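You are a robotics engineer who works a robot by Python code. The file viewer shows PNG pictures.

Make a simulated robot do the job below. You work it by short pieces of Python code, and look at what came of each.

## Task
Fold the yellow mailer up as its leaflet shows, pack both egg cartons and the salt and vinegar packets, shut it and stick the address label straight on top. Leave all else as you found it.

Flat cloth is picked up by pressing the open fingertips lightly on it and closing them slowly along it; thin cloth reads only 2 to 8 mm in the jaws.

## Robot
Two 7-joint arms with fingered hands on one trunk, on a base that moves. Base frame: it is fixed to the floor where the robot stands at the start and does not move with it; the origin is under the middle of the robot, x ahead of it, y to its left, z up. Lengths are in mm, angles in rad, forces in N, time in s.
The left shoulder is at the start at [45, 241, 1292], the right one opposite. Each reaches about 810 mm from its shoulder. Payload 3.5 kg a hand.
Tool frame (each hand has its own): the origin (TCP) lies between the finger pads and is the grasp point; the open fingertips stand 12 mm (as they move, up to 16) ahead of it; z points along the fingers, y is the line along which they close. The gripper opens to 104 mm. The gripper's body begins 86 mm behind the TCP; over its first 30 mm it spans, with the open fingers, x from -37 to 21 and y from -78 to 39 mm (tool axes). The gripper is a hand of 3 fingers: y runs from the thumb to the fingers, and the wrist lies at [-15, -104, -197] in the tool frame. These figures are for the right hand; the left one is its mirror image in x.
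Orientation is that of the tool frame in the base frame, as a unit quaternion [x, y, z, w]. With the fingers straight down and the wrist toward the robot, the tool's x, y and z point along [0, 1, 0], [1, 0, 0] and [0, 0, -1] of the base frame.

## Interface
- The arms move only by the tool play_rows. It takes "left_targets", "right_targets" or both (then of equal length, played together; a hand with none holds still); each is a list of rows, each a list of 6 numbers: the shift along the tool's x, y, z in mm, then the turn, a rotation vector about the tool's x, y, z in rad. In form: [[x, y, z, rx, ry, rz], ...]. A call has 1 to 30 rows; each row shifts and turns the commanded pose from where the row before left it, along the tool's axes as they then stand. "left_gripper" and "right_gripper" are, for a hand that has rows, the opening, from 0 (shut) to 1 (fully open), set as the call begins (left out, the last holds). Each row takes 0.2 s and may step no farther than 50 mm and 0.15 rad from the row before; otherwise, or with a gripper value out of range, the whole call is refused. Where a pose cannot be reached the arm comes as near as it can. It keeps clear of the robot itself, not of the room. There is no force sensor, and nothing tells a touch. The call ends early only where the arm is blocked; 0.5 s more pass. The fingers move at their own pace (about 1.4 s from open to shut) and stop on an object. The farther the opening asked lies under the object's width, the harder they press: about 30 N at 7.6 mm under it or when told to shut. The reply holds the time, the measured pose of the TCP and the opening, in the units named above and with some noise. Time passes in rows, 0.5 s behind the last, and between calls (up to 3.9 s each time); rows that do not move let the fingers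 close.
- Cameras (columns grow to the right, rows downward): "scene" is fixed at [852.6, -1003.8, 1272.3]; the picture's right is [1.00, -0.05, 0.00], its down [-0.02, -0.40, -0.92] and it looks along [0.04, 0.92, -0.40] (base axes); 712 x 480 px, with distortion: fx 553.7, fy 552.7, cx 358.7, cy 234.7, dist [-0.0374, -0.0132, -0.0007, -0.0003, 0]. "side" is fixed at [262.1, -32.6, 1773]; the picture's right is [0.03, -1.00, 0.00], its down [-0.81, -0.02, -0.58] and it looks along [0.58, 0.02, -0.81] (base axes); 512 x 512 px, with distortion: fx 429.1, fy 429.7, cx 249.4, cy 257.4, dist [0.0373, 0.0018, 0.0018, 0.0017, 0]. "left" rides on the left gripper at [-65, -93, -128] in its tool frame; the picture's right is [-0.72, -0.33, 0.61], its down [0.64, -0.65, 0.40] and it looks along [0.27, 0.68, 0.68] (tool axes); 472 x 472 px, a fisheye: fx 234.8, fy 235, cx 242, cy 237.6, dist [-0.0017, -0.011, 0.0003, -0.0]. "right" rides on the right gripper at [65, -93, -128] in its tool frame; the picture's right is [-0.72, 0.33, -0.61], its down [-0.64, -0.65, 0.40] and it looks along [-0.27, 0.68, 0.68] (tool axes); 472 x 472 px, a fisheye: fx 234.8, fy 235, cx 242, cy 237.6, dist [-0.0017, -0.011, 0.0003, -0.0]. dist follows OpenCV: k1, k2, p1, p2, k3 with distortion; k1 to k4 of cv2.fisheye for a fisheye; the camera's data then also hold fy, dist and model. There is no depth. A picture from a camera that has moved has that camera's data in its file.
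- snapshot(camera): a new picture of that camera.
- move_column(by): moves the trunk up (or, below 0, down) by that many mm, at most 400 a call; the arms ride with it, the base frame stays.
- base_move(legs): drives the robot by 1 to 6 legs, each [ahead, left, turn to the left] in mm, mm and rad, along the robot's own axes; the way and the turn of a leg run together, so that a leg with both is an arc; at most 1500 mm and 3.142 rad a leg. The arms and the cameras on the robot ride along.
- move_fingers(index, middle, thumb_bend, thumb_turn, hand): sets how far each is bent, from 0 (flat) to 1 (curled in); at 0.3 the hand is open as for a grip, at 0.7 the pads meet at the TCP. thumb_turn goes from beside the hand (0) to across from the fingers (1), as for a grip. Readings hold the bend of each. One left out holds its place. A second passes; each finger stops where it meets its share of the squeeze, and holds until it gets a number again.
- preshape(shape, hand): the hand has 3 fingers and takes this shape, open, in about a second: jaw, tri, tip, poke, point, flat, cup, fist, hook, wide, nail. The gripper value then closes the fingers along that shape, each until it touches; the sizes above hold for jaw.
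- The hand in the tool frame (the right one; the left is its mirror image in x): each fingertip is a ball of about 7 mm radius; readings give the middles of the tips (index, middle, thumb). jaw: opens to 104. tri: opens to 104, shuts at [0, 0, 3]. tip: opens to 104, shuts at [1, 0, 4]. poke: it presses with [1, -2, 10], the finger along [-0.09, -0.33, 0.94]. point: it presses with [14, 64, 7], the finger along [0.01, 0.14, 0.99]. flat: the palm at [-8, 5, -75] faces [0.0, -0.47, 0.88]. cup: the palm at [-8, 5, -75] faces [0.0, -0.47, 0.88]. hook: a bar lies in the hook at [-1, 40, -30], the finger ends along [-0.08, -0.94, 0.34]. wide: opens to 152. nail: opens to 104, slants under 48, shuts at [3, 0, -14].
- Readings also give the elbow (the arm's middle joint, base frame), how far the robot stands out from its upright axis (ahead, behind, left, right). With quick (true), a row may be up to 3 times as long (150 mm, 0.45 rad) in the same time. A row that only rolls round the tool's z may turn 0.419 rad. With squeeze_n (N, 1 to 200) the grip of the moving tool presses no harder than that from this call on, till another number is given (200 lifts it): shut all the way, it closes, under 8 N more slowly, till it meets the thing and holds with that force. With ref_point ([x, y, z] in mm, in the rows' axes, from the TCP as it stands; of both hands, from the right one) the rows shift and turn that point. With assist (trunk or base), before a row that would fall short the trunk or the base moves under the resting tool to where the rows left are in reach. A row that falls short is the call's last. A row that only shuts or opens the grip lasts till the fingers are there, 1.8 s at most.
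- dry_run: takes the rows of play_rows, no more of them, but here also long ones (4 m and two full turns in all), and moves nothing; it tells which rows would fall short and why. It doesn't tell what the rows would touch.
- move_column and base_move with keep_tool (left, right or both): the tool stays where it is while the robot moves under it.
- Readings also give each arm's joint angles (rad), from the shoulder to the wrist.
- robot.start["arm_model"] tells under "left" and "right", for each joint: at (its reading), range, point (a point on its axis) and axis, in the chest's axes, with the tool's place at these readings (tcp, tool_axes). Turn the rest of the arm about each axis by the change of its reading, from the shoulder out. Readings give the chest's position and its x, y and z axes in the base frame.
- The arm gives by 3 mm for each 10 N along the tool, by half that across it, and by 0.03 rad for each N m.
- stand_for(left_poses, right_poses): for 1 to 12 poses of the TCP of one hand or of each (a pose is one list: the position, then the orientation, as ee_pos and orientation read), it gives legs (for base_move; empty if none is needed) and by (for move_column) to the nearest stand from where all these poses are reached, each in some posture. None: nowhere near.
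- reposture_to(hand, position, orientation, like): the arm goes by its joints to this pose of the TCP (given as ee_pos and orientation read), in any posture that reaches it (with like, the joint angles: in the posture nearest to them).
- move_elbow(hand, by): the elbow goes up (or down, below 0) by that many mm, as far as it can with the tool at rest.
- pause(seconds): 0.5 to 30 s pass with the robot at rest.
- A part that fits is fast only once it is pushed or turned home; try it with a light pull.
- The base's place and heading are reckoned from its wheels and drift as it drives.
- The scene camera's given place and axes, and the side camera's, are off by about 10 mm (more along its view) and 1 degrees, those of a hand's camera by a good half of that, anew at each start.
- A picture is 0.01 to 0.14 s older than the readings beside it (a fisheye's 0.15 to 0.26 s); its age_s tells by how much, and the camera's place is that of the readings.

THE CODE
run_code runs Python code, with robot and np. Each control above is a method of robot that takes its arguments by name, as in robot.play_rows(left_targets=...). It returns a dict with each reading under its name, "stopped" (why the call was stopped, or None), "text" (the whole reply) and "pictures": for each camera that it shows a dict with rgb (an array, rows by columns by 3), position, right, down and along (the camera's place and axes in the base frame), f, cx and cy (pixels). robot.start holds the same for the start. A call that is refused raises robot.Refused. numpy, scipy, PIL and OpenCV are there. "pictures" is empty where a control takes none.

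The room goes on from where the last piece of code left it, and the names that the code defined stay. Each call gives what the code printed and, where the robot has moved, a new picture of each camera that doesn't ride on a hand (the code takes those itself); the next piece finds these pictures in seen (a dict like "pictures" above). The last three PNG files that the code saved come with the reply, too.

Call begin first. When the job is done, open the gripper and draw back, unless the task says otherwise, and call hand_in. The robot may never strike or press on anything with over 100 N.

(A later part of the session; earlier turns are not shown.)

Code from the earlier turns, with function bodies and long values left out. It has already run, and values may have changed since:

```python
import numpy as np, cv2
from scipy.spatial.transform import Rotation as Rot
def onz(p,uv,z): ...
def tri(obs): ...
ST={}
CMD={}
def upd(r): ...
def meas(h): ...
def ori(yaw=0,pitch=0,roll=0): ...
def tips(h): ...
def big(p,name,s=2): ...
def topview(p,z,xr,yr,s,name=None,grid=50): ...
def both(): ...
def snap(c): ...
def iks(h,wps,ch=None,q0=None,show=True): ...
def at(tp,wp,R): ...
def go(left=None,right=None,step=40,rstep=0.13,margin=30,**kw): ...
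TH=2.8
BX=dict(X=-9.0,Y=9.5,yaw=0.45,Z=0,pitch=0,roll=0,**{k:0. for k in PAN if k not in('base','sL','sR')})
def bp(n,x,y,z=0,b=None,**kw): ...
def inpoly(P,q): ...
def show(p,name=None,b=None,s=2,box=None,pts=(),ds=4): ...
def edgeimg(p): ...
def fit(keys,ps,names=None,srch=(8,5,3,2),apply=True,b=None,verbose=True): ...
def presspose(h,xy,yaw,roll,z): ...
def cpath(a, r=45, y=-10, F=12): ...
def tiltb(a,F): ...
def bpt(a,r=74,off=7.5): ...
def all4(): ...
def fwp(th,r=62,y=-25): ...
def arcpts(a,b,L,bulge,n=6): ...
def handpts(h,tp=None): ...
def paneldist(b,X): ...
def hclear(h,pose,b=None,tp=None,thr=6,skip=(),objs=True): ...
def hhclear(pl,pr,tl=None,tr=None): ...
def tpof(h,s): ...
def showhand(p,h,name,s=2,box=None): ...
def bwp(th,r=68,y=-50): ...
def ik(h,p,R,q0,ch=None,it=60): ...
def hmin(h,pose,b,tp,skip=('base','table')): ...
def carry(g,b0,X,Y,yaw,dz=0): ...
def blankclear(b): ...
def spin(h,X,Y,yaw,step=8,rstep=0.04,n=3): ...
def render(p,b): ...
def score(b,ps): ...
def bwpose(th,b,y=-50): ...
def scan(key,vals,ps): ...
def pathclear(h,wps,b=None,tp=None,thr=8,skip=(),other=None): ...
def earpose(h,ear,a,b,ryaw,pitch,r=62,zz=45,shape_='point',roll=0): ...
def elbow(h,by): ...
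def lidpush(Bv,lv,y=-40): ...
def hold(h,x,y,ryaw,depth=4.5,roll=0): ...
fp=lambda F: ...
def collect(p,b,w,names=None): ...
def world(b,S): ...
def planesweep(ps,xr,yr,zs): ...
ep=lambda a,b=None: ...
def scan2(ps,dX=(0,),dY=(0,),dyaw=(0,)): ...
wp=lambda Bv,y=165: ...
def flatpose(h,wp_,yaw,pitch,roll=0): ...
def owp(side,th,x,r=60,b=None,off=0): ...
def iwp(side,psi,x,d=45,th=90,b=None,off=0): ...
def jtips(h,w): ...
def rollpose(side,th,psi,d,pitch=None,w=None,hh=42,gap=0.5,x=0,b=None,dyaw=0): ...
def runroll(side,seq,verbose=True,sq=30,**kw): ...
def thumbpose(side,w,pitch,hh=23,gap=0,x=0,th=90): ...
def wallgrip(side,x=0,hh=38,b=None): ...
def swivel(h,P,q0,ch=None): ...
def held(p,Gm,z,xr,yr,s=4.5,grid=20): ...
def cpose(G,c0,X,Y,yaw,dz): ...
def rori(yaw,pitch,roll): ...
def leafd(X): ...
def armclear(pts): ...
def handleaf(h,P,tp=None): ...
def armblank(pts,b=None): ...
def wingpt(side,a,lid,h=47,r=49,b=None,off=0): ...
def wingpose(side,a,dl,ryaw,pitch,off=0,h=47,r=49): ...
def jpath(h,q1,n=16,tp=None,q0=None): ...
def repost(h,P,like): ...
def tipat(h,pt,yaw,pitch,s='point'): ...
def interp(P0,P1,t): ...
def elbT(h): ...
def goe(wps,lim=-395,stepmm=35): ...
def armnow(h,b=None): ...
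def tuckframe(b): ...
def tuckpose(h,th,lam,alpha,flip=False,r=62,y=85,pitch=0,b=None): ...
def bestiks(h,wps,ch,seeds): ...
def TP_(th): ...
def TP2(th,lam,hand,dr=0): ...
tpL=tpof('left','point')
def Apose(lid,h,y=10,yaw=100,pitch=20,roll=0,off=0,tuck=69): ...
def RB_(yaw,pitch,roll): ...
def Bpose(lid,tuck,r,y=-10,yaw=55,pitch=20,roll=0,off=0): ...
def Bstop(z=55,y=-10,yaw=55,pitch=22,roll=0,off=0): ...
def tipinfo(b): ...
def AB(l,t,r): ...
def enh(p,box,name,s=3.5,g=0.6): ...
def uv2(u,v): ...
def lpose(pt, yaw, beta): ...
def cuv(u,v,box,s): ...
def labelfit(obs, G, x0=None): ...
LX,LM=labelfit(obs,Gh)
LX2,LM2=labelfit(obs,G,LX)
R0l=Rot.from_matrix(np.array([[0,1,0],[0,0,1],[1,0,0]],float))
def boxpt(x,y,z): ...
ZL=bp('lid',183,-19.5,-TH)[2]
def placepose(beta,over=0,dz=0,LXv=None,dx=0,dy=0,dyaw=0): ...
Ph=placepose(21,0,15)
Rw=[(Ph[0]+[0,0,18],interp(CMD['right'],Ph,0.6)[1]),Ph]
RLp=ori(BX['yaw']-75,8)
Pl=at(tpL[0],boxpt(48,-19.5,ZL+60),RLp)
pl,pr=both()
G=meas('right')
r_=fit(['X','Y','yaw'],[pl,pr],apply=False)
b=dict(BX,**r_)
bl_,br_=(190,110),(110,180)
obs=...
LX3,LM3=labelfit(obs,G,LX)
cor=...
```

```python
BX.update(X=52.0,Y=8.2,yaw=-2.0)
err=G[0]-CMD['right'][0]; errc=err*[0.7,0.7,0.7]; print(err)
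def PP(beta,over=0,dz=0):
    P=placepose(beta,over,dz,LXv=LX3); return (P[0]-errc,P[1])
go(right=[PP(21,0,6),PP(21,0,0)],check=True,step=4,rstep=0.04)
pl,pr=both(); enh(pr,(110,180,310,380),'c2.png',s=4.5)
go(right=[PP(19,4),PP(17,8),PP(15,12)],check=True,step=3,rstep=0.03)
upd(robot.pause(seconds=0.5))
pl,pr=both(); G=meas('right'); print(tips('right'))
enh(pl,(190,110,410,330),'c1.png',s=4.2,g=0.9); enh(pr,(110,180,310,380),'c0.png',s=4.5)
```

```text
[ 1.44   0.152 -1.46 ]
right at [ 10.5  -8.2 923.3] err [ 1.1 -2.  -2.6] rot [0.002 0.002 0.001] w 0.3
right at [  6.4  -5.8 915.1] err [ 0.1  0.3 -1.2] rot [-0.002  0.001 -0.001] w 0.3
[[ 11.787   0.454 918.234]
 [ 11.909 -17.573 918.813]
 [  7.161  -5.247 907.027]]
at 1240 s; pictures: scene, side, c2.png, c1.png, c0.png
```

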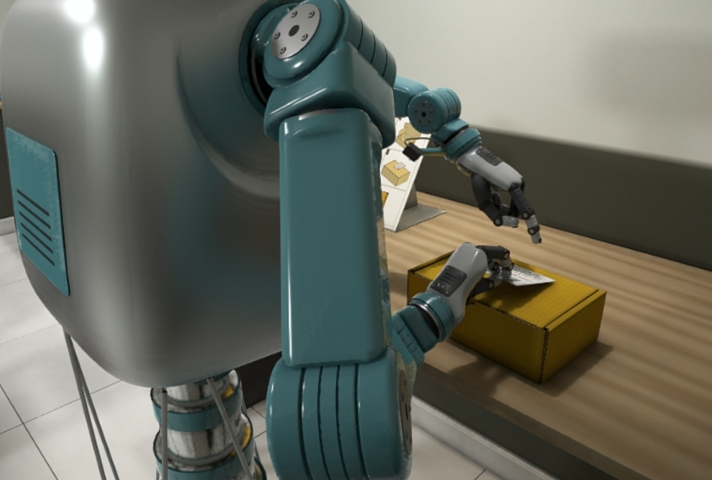

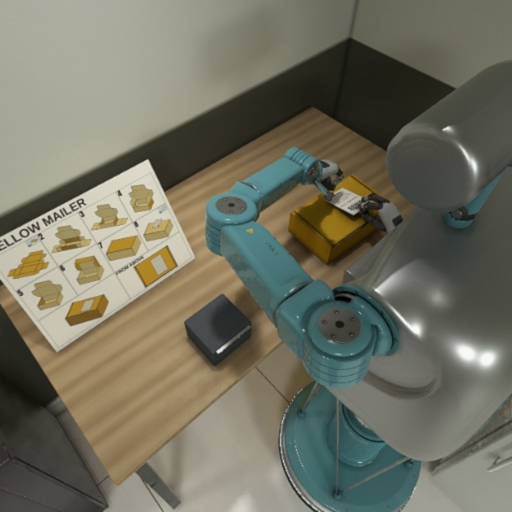

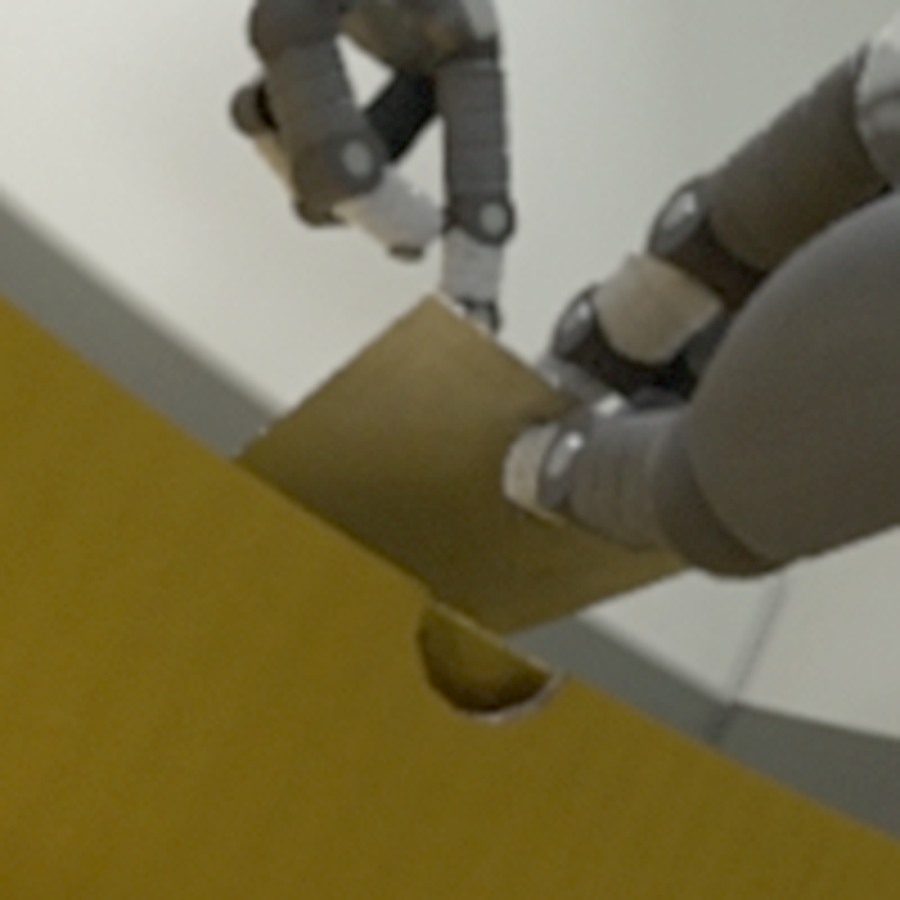

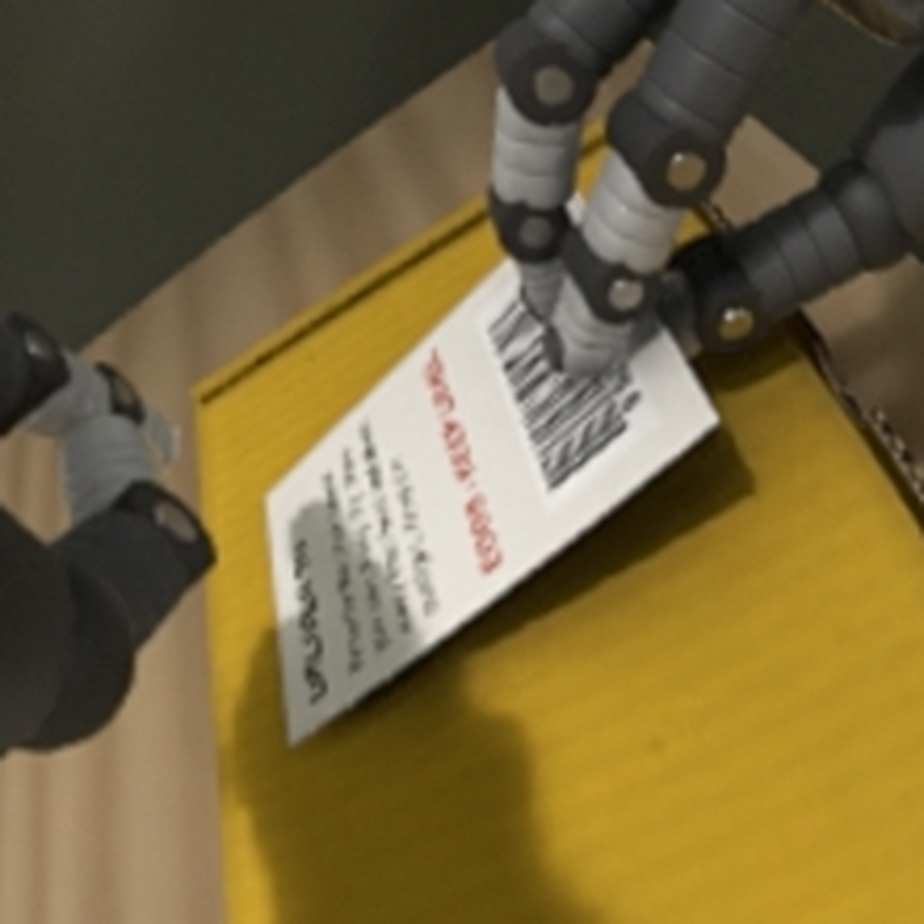

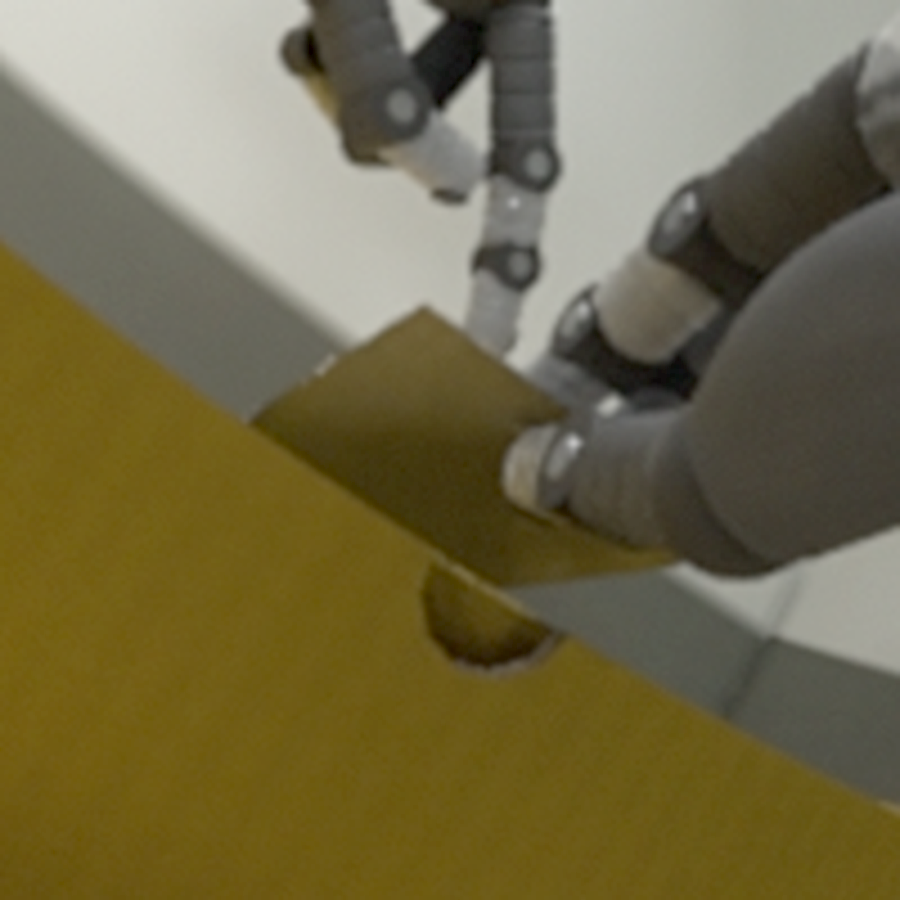

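```python
fr=onz(pl,cuv(267,497,bl_,4.2),886.9)[0]; fl=onz(pl,cuv(290,746,bl_,4.2),886.9)[0]
nl,rs=tri([(pl,cuv(720,423,bl_,4.2)),(pr,cuv(426,305,br_,4.5))])
print(fr.round(1),fl.round(1),nl.round(1),rs,'width',np.linalg.norm(fr-fl).round(1),'len',np.linalg.norm(nl-fl).round(1))
print('yaw from far edge',np.degrees(np.arctan2(-(fl-fr)[0],(fl-fr)[1])).round(1),'from left edge',np.degrees(np.arctan2((fl-nl)[1],(fl-nl)[0])).round(1),'tilt',np.degrees(np.arcsin((nl-fl)[2]/114.6)).round(1))
print('far mid',((fr+fl)/2).round(1),'target',boxpt(57.3,-19.5,886.7).round(1))
```

```text
[106.2 -51.5 886.9] [110.5  24.2 886.9] [  0.6  29.7 915.5] [0.1, 0.1] width 75.9 len 113.7
yaw from far edge -3.3 from left edge -2.9 tilt 14.4
far mid [108.3 -13.7 886.9] target [108.6 -13.3 886.7]
at 1240 s; pictures: none, as the robot has not moved
```

```python
p,R=CMD['right']; piv=(fr+fl)/2; Rz=Rot.from_euler('z',1.0,degrees=True)
go(right=[(piv+Rz.apply(p-piv),Rz*R)],step=2)
tgt=np.array([100.3,-13.2,896.4])
go(left=[at(tpL[0],tgt+[0,0,12],RLp)],check=True,step=15)
e=tips('left')[0]-(tgt+[0,0,12]); print('tip err',e)
go(left=[at(tpL[0],tgt-e+[0,0,3],RLp)],step=4); print(tips('left')[0])
go(left=[at(tpL[0],tgt-e+[0,0,-2.0],RLp)],step=2); print(tips('left')[0],ST['left_bend'])
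pl,pr=both()
enh(pl,(190,110,410,330),'c1.png',s=4.2,g=0.9); enh(pr,(110,180,310,380),'c0.png',s=4.5)
ps=snap('scene'); enh(ps,(430,200,610,330),'c2.png',s=5.5,g=0.9)
```

```text
right at [  6.5  -8.8 914.5] err [ 0.4 -0.9 -1.8] rot [-0.001 -0.002 -0.003] w 0.3
left at [100.8  50.8 899. ] err [ 1.3 -0.3 -0.7] rot [0.    0.003 0.001] w 0.2
tip err [ 1.357 -0.038 -0.513]
left at [ 98.4  50.7 892.2] err [ 0.3 -0.4  1. ] rot [-0.002  0.004  0.   ] w 0.2
[ 99.255 -13.305 901.209]
left at [ 99.1  50.6 886.3] err [ 1.  -0.5  0.1] rot [-0.002  0.004  0.   ] w 0.2
[ 99.967 -13.421 895.309] [0.28, 1.0, 0.98, 0.87]
at 1245 s; pictures: scene, side, c1.png, c0.png, c2.png
```

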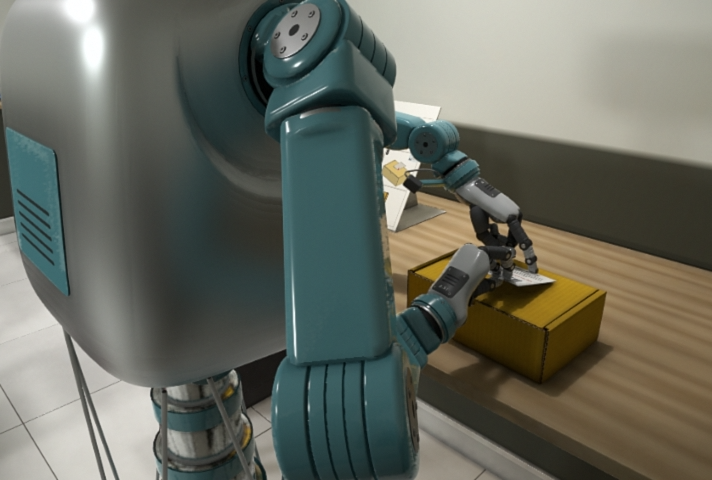

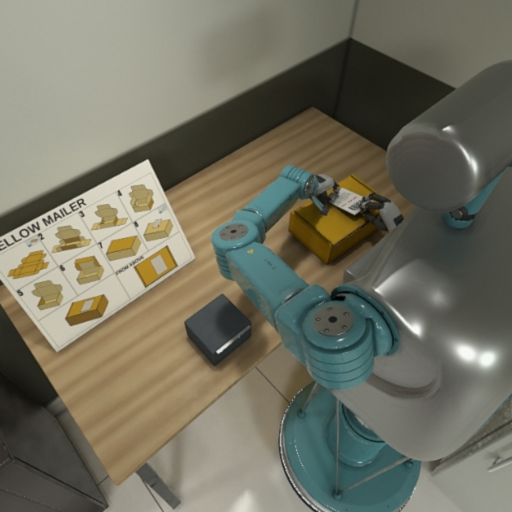

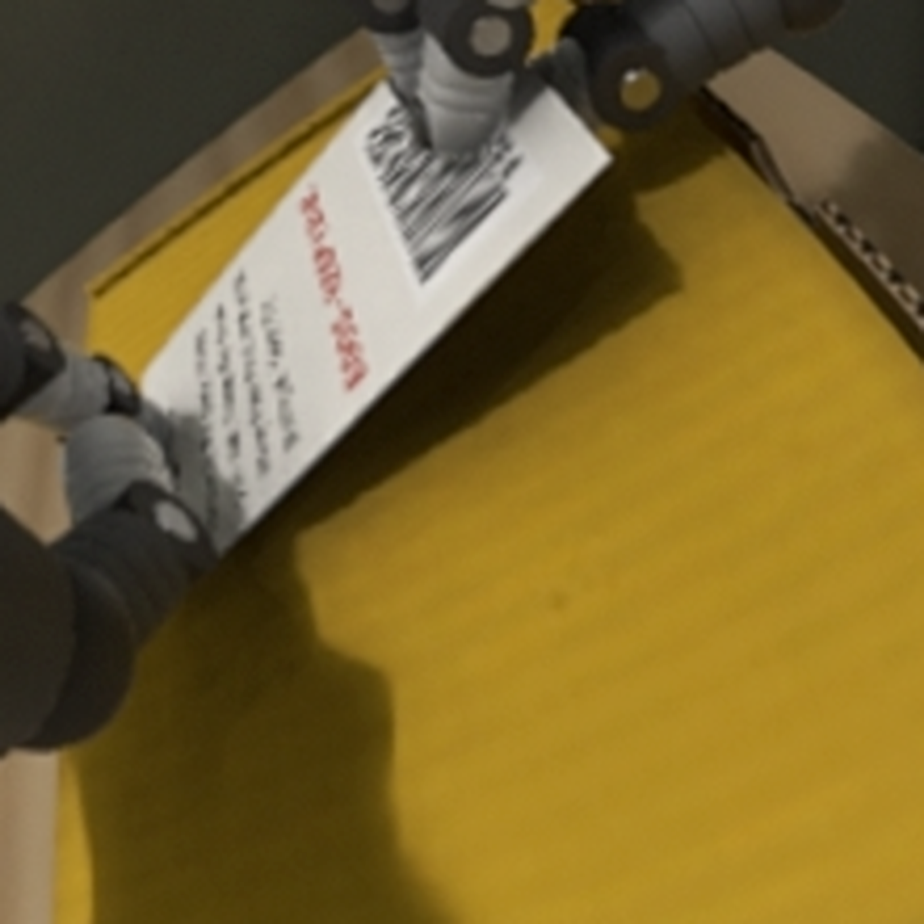

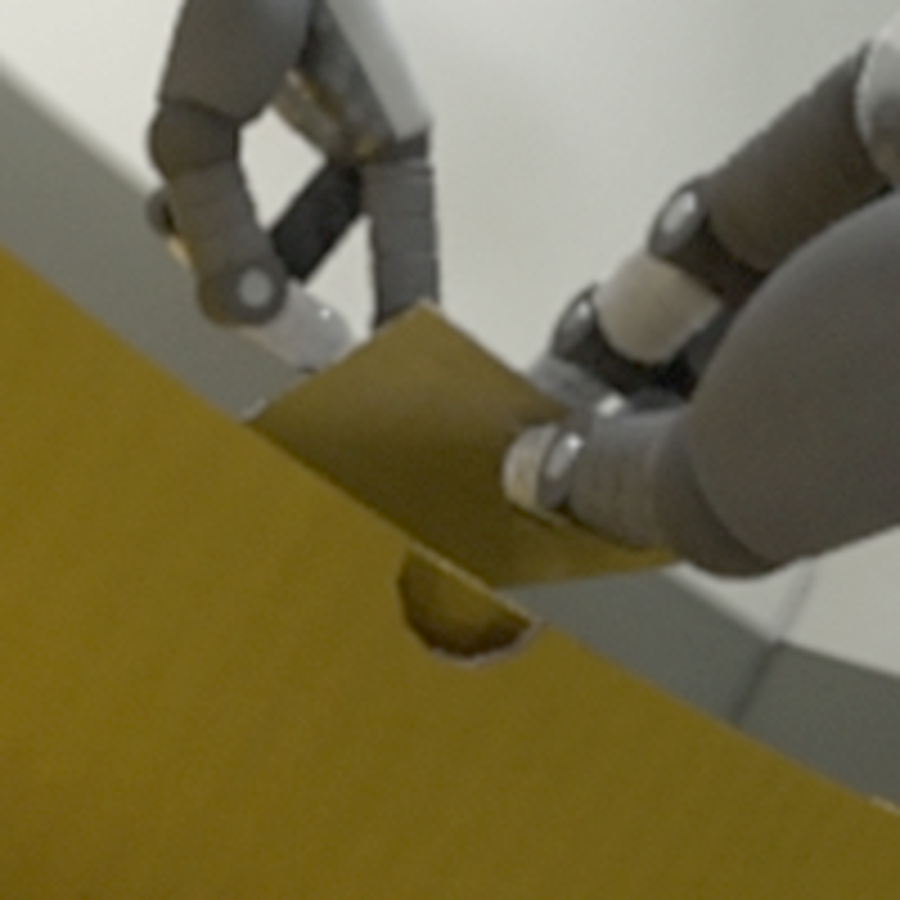

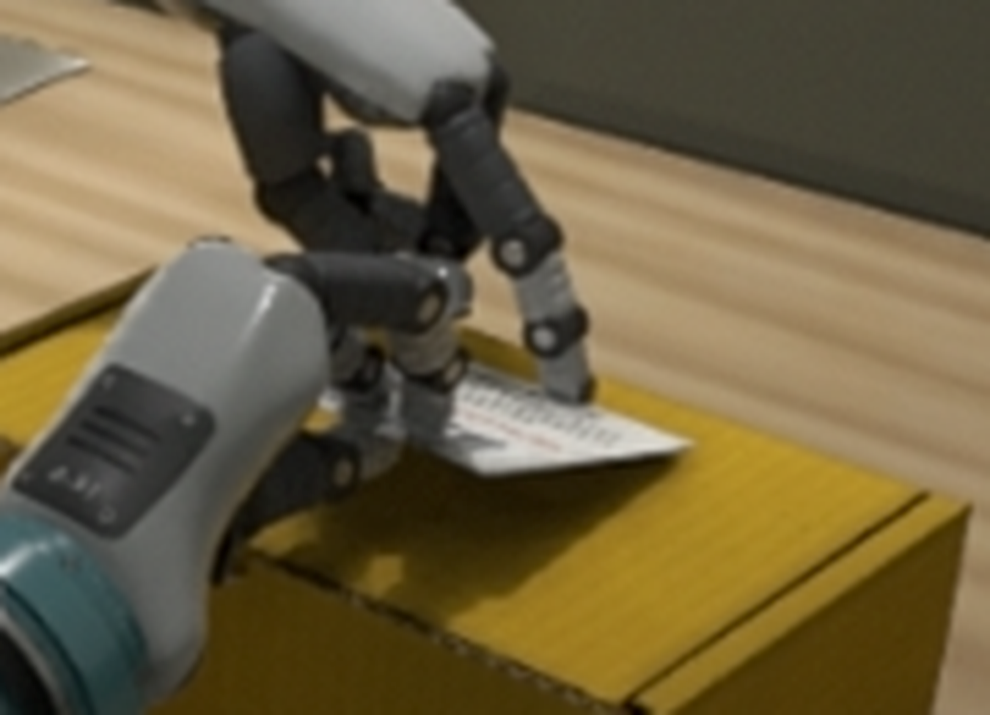

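```python
p,R=CMD['left']
go(left=[(p+[0,0,-1.5],R)],step=1); print(tips('left')[0],ST['left_bend'])
p,R=CMD['right']
go(right=[(p+[0,0,1.5],R),(p+[0,0,3],R)],rg=0.10,step=1)
upd(robot.pause(seconds=0.8))
print(ST['right_width'],tips('right'),tips('left')[0])
pl,pr=both()
enh(pl,(190,90,410,310),'c1.png',s=4.2,g=0.9); enh(pr,(110,180,310,380),'c0.png',s=4.5)
ps=snap('scene'); enh(ps,(430,200,610,330),'c2.png',s=5.5,g=0.9)
```

```text
left at [ 98.1  51.1 885.4] err [0.  0.  0.7] rot [-0.002  0.004  0.   ] w 96.1
[ 98.865 -11.999 894.99 ] [0.29, 1.0, 0.98, 0.87]
right at [  6.5  -8.6 917.6] err [ 0.3 -0.7 -1.7] rot [-0.001 -0.    -0.007] w 9.8
9.8 [[ 14.646  -3.944 927.703]
 [ 14.36  -20.683 925.929]
 [  3.989  -8.463 902.831]] [ 97.589 -12.931 893.863]
at 1249 s; pictures: scene, side, c1.png, c0.png, c2.png
```

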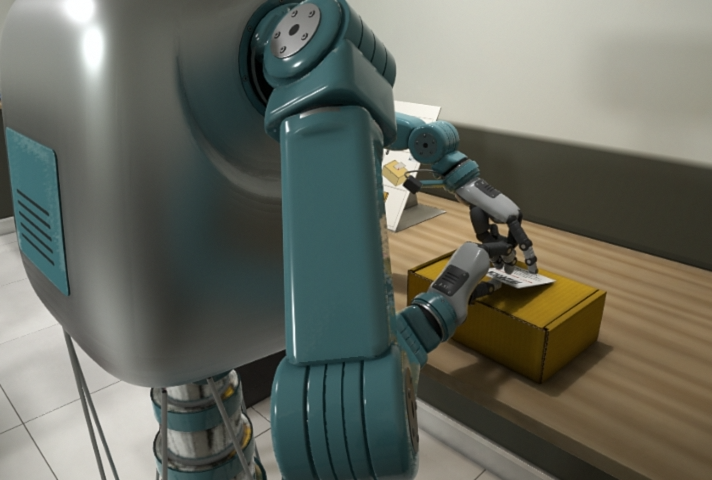

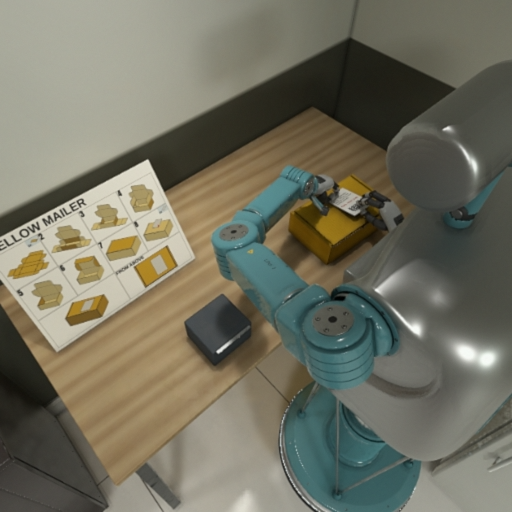

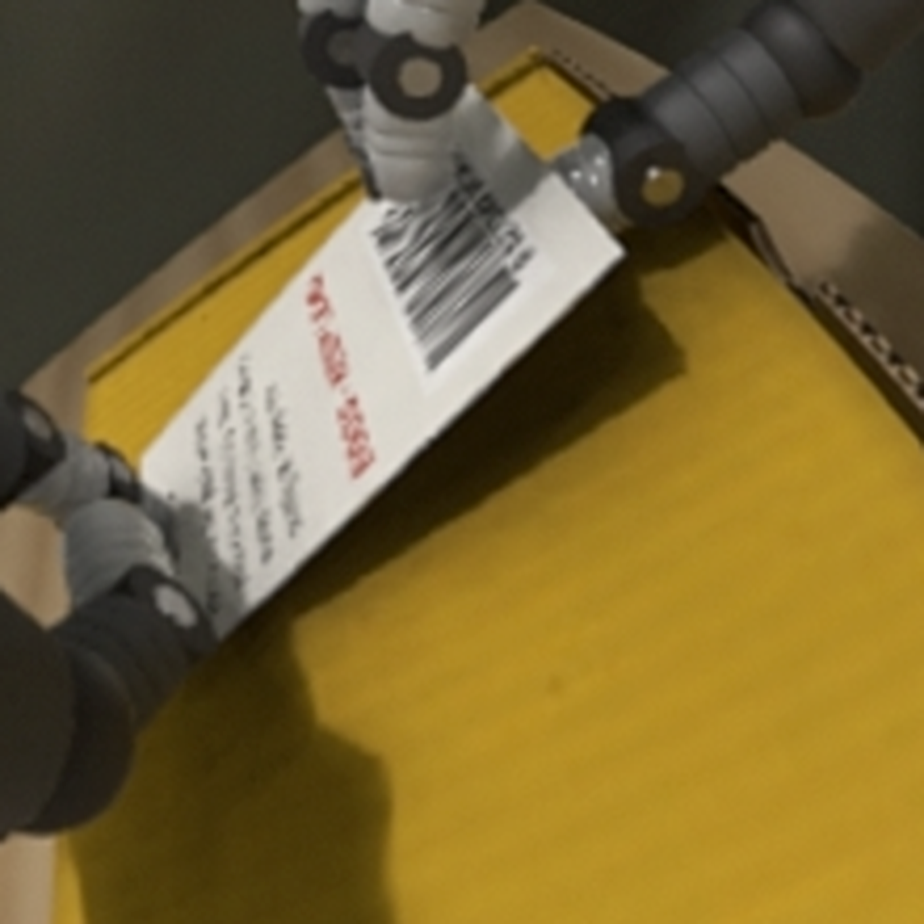

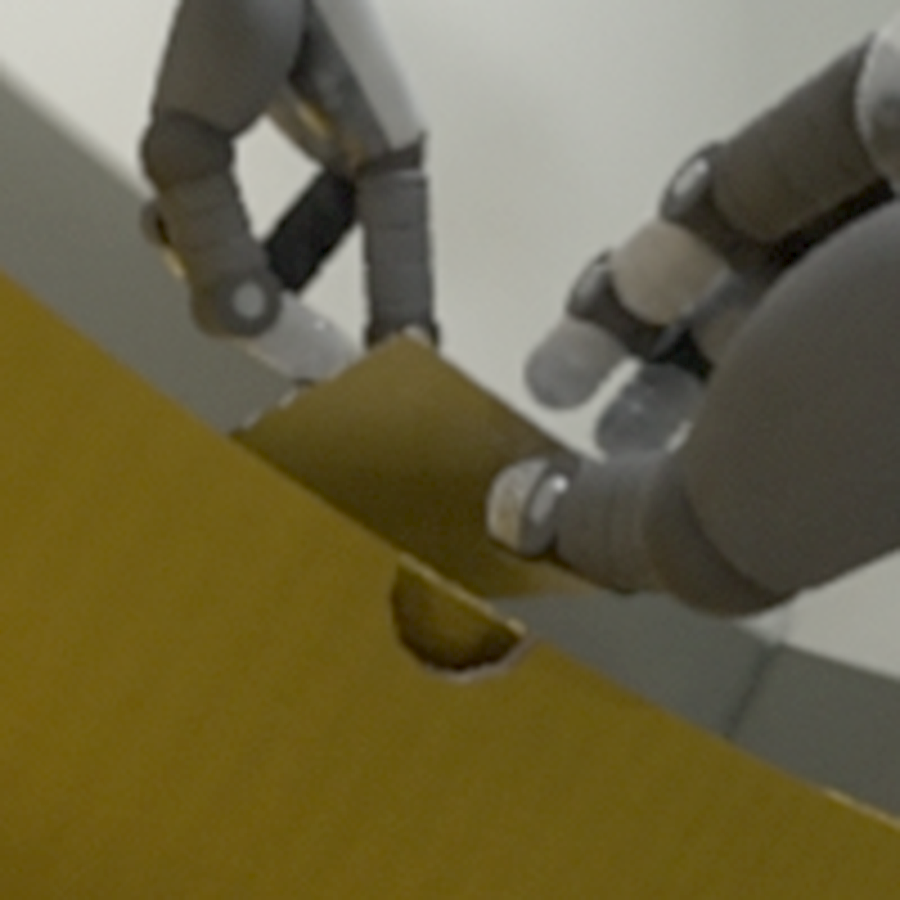

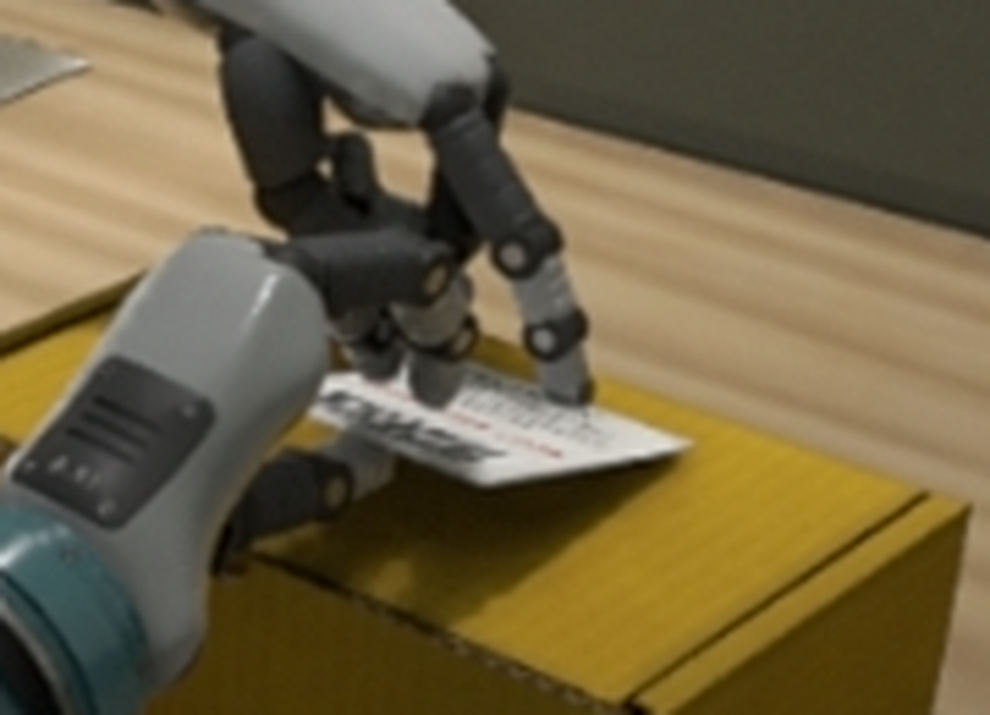

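```python
p,R=CMD['right']; d=Rot.from_euler('z',BX['yaw'],degrees=True).apply([-1,0,0])
go(right=[(p+d*22+[0,0,1],R)],check=True,step=2.5)
go(right=[(p+d*45+[0,0,12],R)],check=True,step=10)
upd(robot.pause(seconds=0.8))
print(tips('left')[0],ST['left_bend'])
pl,pr=both()
enh(pl,(190,90,430,330),'c1.png',s=4,g=0.9)
ps=snap('scene'); enh(ps,(430,200,610,330),'c2.png',s=5.5,g=0.9)
topview(pl,886.5,(-60,160),(-150,160),3.2,'top.png',grid=20)
```

```text
right at [-16.3  -7.9 919.3] err [-0.4 -0.8 -1. ] rot [-0.001  0.001 -0.004] w 9.8
right at [-37.9  -6.  929.7] err [ 1.   0.3 -1.6] rot [-0.001  0.003 -0.006] w 9.8
[ 97.825 -13.362 894.598] [0.29, 1.0, 0.98, 0.87]
at 1254 s; pictures: scene, side, c1.png, c2.png, top.png
```

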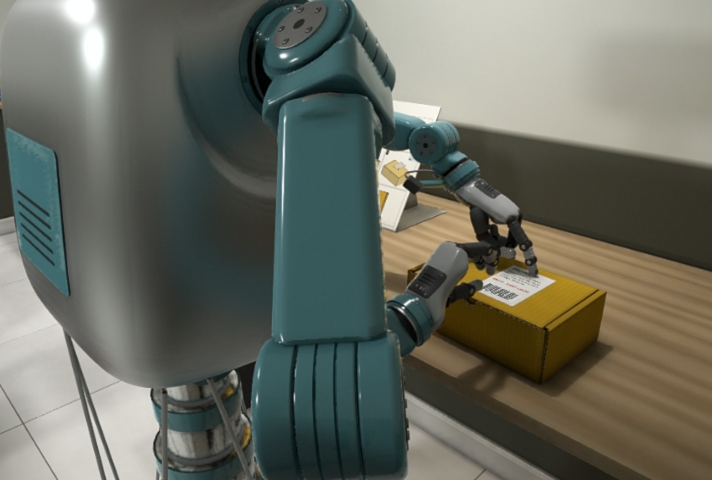

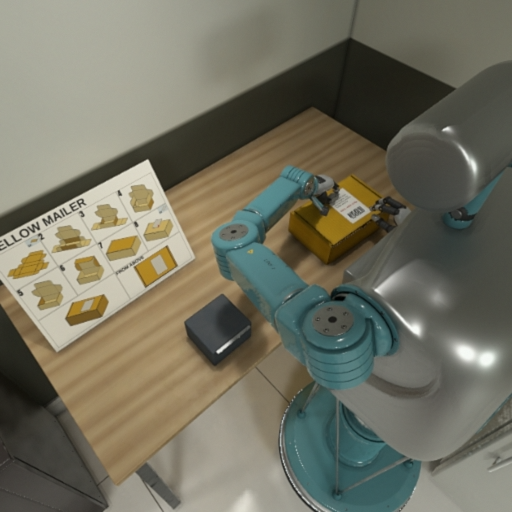

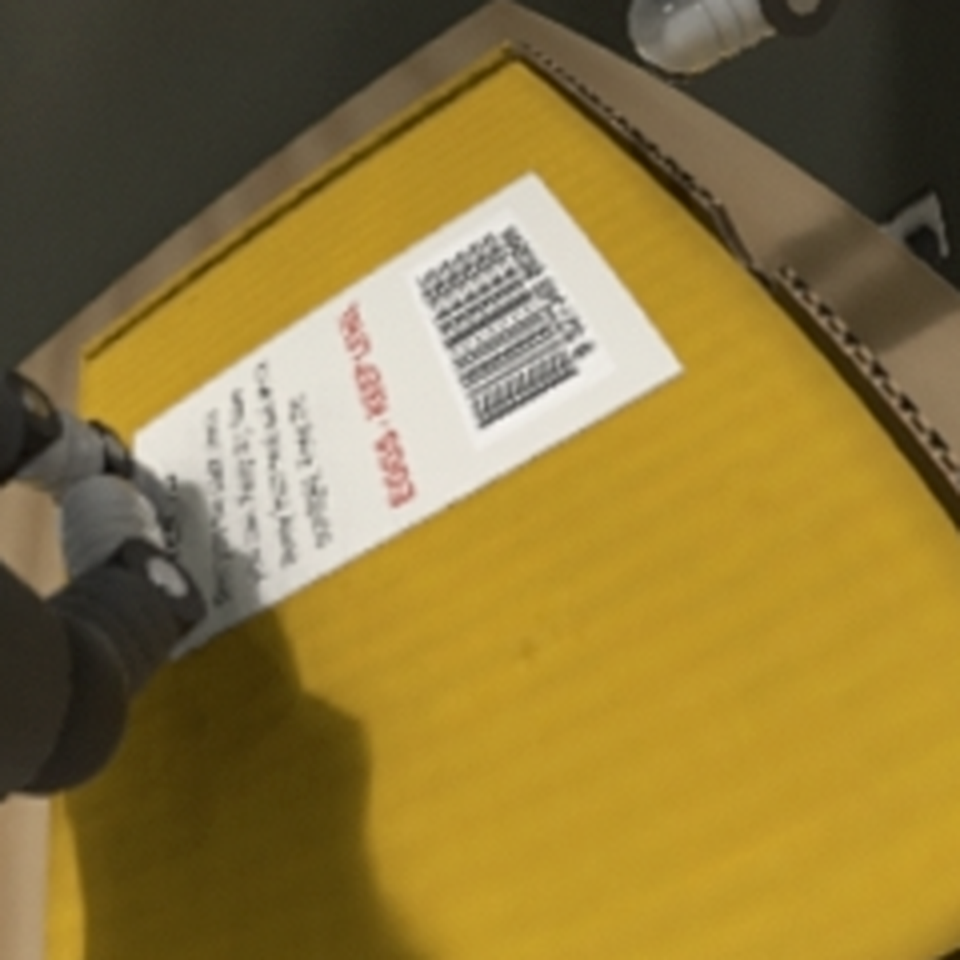

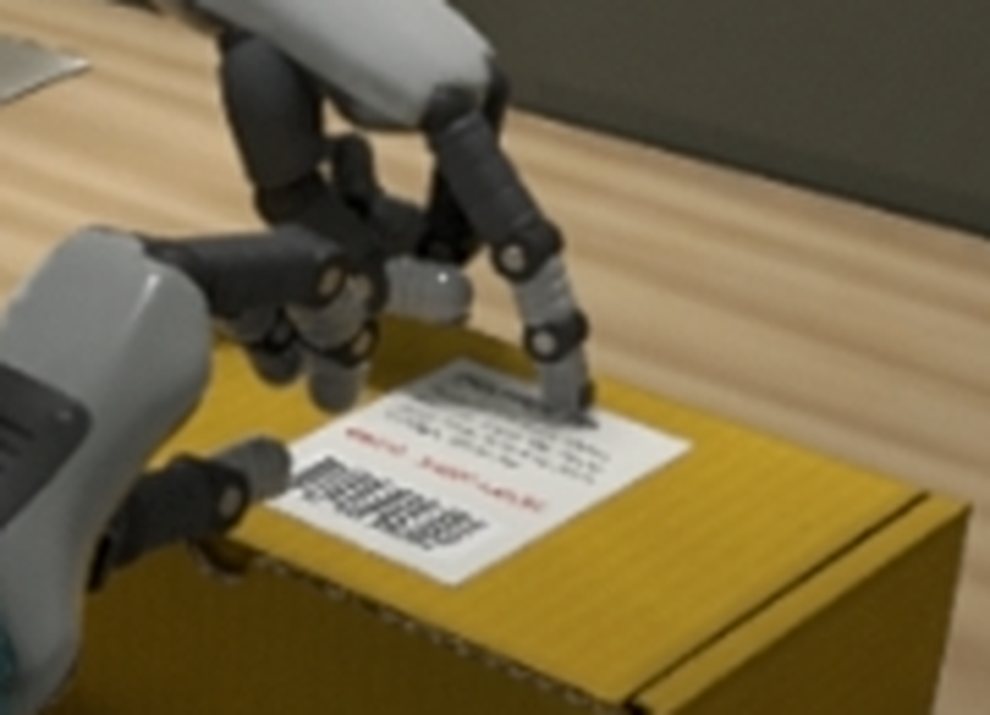

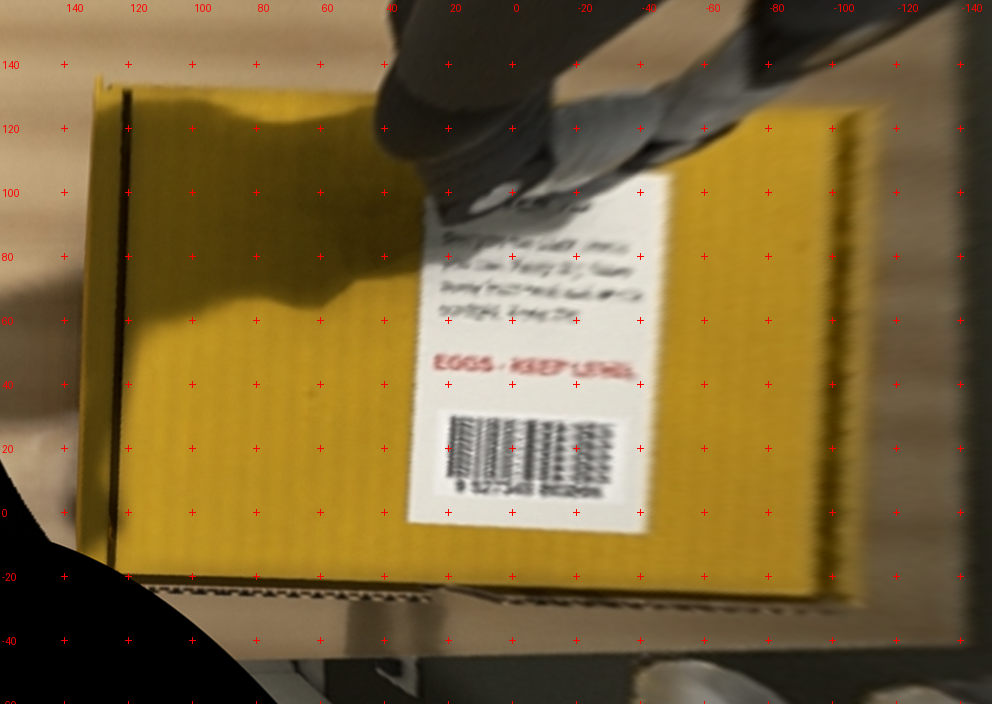

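```python
p,R=CMD['right']
go(right=[(p+d*45+[0,-15,10],R)],check=True,step=20); print(elbT('right'))
def lidz(x): return 886.4-(59-x)*0.017+0.4
def pressat(x,y,depth=3.5,hold=0.8,lift=12):
    t=boxpt(x,y,lidz(x)+6.8)
    go(left=[at(tpL[0],t+[0,0,lift],RLp)],check=True,step=20,quiet=True)
    e=tips('left')[0]-(t+[0,0,lift])
    Pc=at(tpL[0],t-e+[0,0,-depth],RLp)
    go(left=[at(tpL[0],t-e+[0,0,2],RLp),Pc],step=4,quiet=True)
    upd(robot.pause(seconds=hold))
    print((x,y),'tip',(tips('left')[0]-t).round(1),'arm err z',round((meas('left')[0]-Pc[0]-e)[2],1),ST['left_bend'][0])
    go(left=[(Pc[0]+[0,0,depth+lift],RLp)],step=8,quiet=True)
p,R=CMD['left']
go(left=[(p+[0,0,-3.0],R)],step=1.5); upd(robot.pause(seconds=0.8)); print(tips('left')[0],ST['left_bend'])
go(left=[(p+[0,0,12],R)],step=6)
pressat(0,-19.5)
pl,pr=both()
topview(pl,886.0,(-60,160),(-150,160),3.2,'top.png',grid=20)
ps=snap('scene'); enh(ps,(400,220,620,390),'c2.png',s=4.5,g=0.9)
```

```text
right at [-83.8 -18.  938.6] err [ 0.   1.7 -2.7] rot [-0.001  0.005 -0.006] w 9.8
[-462.924 -188.946 1074.5  ]
left at [ 98.   50.8 883. ] err [-0.1 -0.3  1.3] rot [-0.     0.001  0.001] w 0.0
[ 97.598 -13.119 891.978] [0.28, 1.0, 0.98, 0.87]
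left at [ 99.3  51.1 897.2] err [1.2 0.  0.5] rot [ 0.002  0.    -0.001] w 95.9
(0, -19.5) tip [-1.5  0.3 -3.5] arm err z -0.8 0.28
at 1263 s; pictures: scene, side, top.png, c2.png
```

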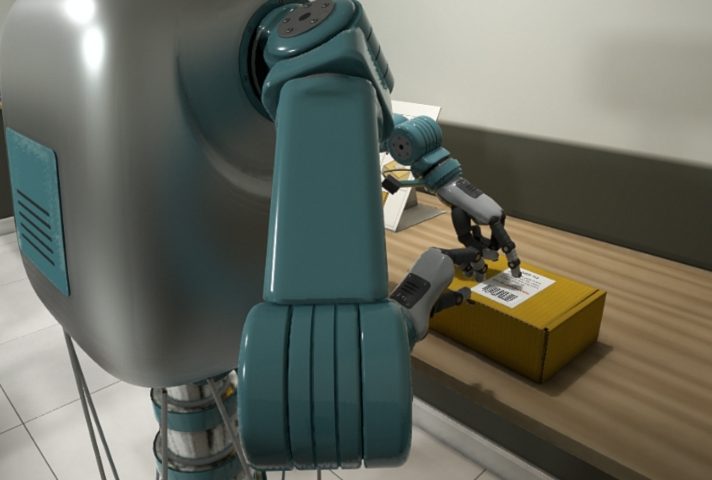

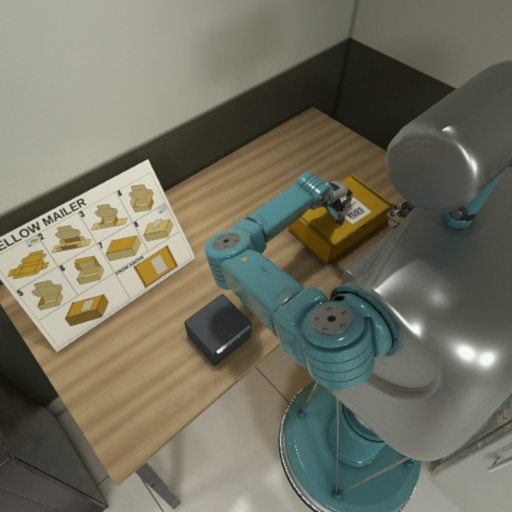

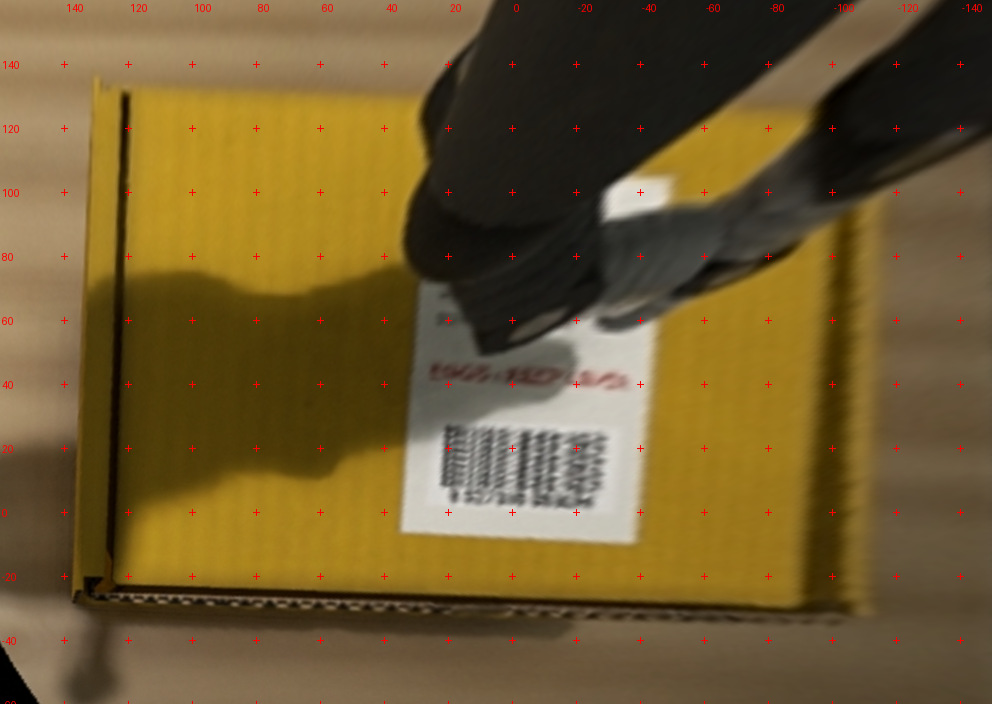

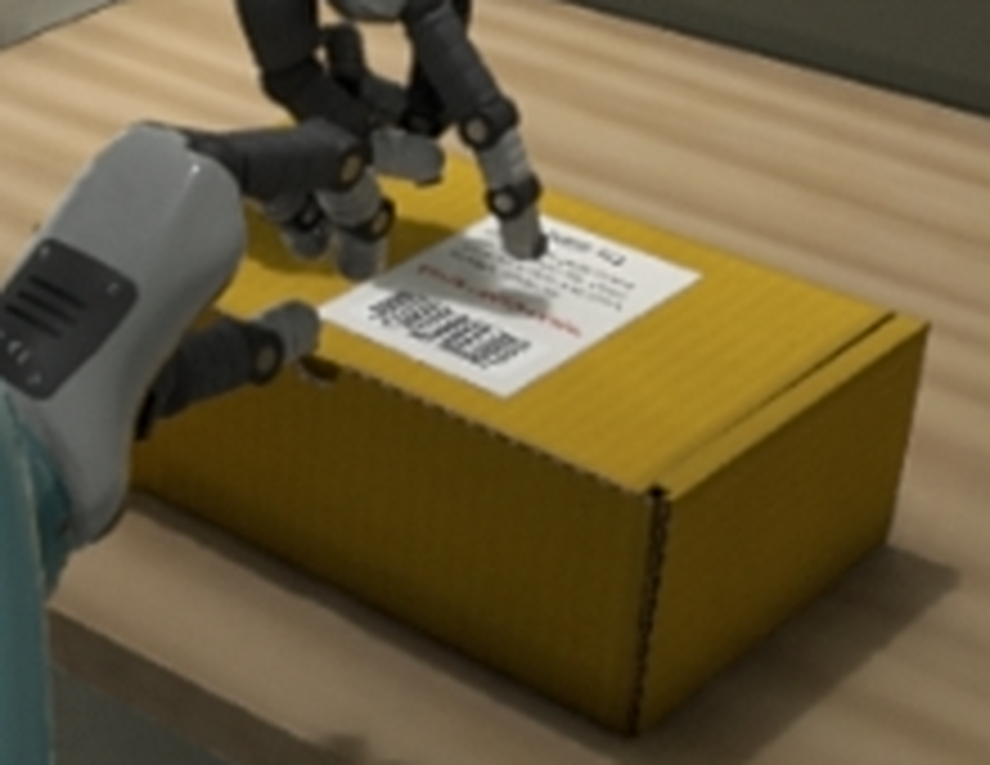

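```python
def presshard(x,y,z0,goal=2.2,maxd=9,hold=0.8,lift=12):
    t=boxpt(x,y,z0)
    go(left=[at(tpL[0],t+[0,0,lift],RLp)],check=True,step=20,quiet=True)
    es=[]
    for i in range(2):
        upd(robot.pause(seconds=0.5)); es.append(meas('left')[0]-CMD['left'][0])
    e=np.mean(es,0); log=[]
    for dd in np.arange(0,maxd+0.1,1.25):
        Pc=at(tpL[0],t-e+[0,0,-dd],RLp)
        go(left=[Pc],step=5,quiet=True)
        tz=tips('left')[0][2]; lag=tz-(z0-dd); log.append((round(float(tz),1),round(float(lag),1)))
        if lag>goal: break
    upd(robot.pause(seconds=hold))
    print((x,y),log)
    go(left=[(Pc[0]+[0,0,dd+lift],RLp)],step=8,quiet=True)
presshard(0,-19.5,890.0)
pl,pr=both()
ps=snap('scene'); enh(ps,(400,220,620,390),'c2.png',s=4.5,g=0.9); big(pl,'pl.png')
```

```text
(0, -19.5) [(890.2, 0.2), (889.9, 1.2), (891.0, 3.5)]
at 1269 s; pictures: scene, side, c2.png, pl.png
```

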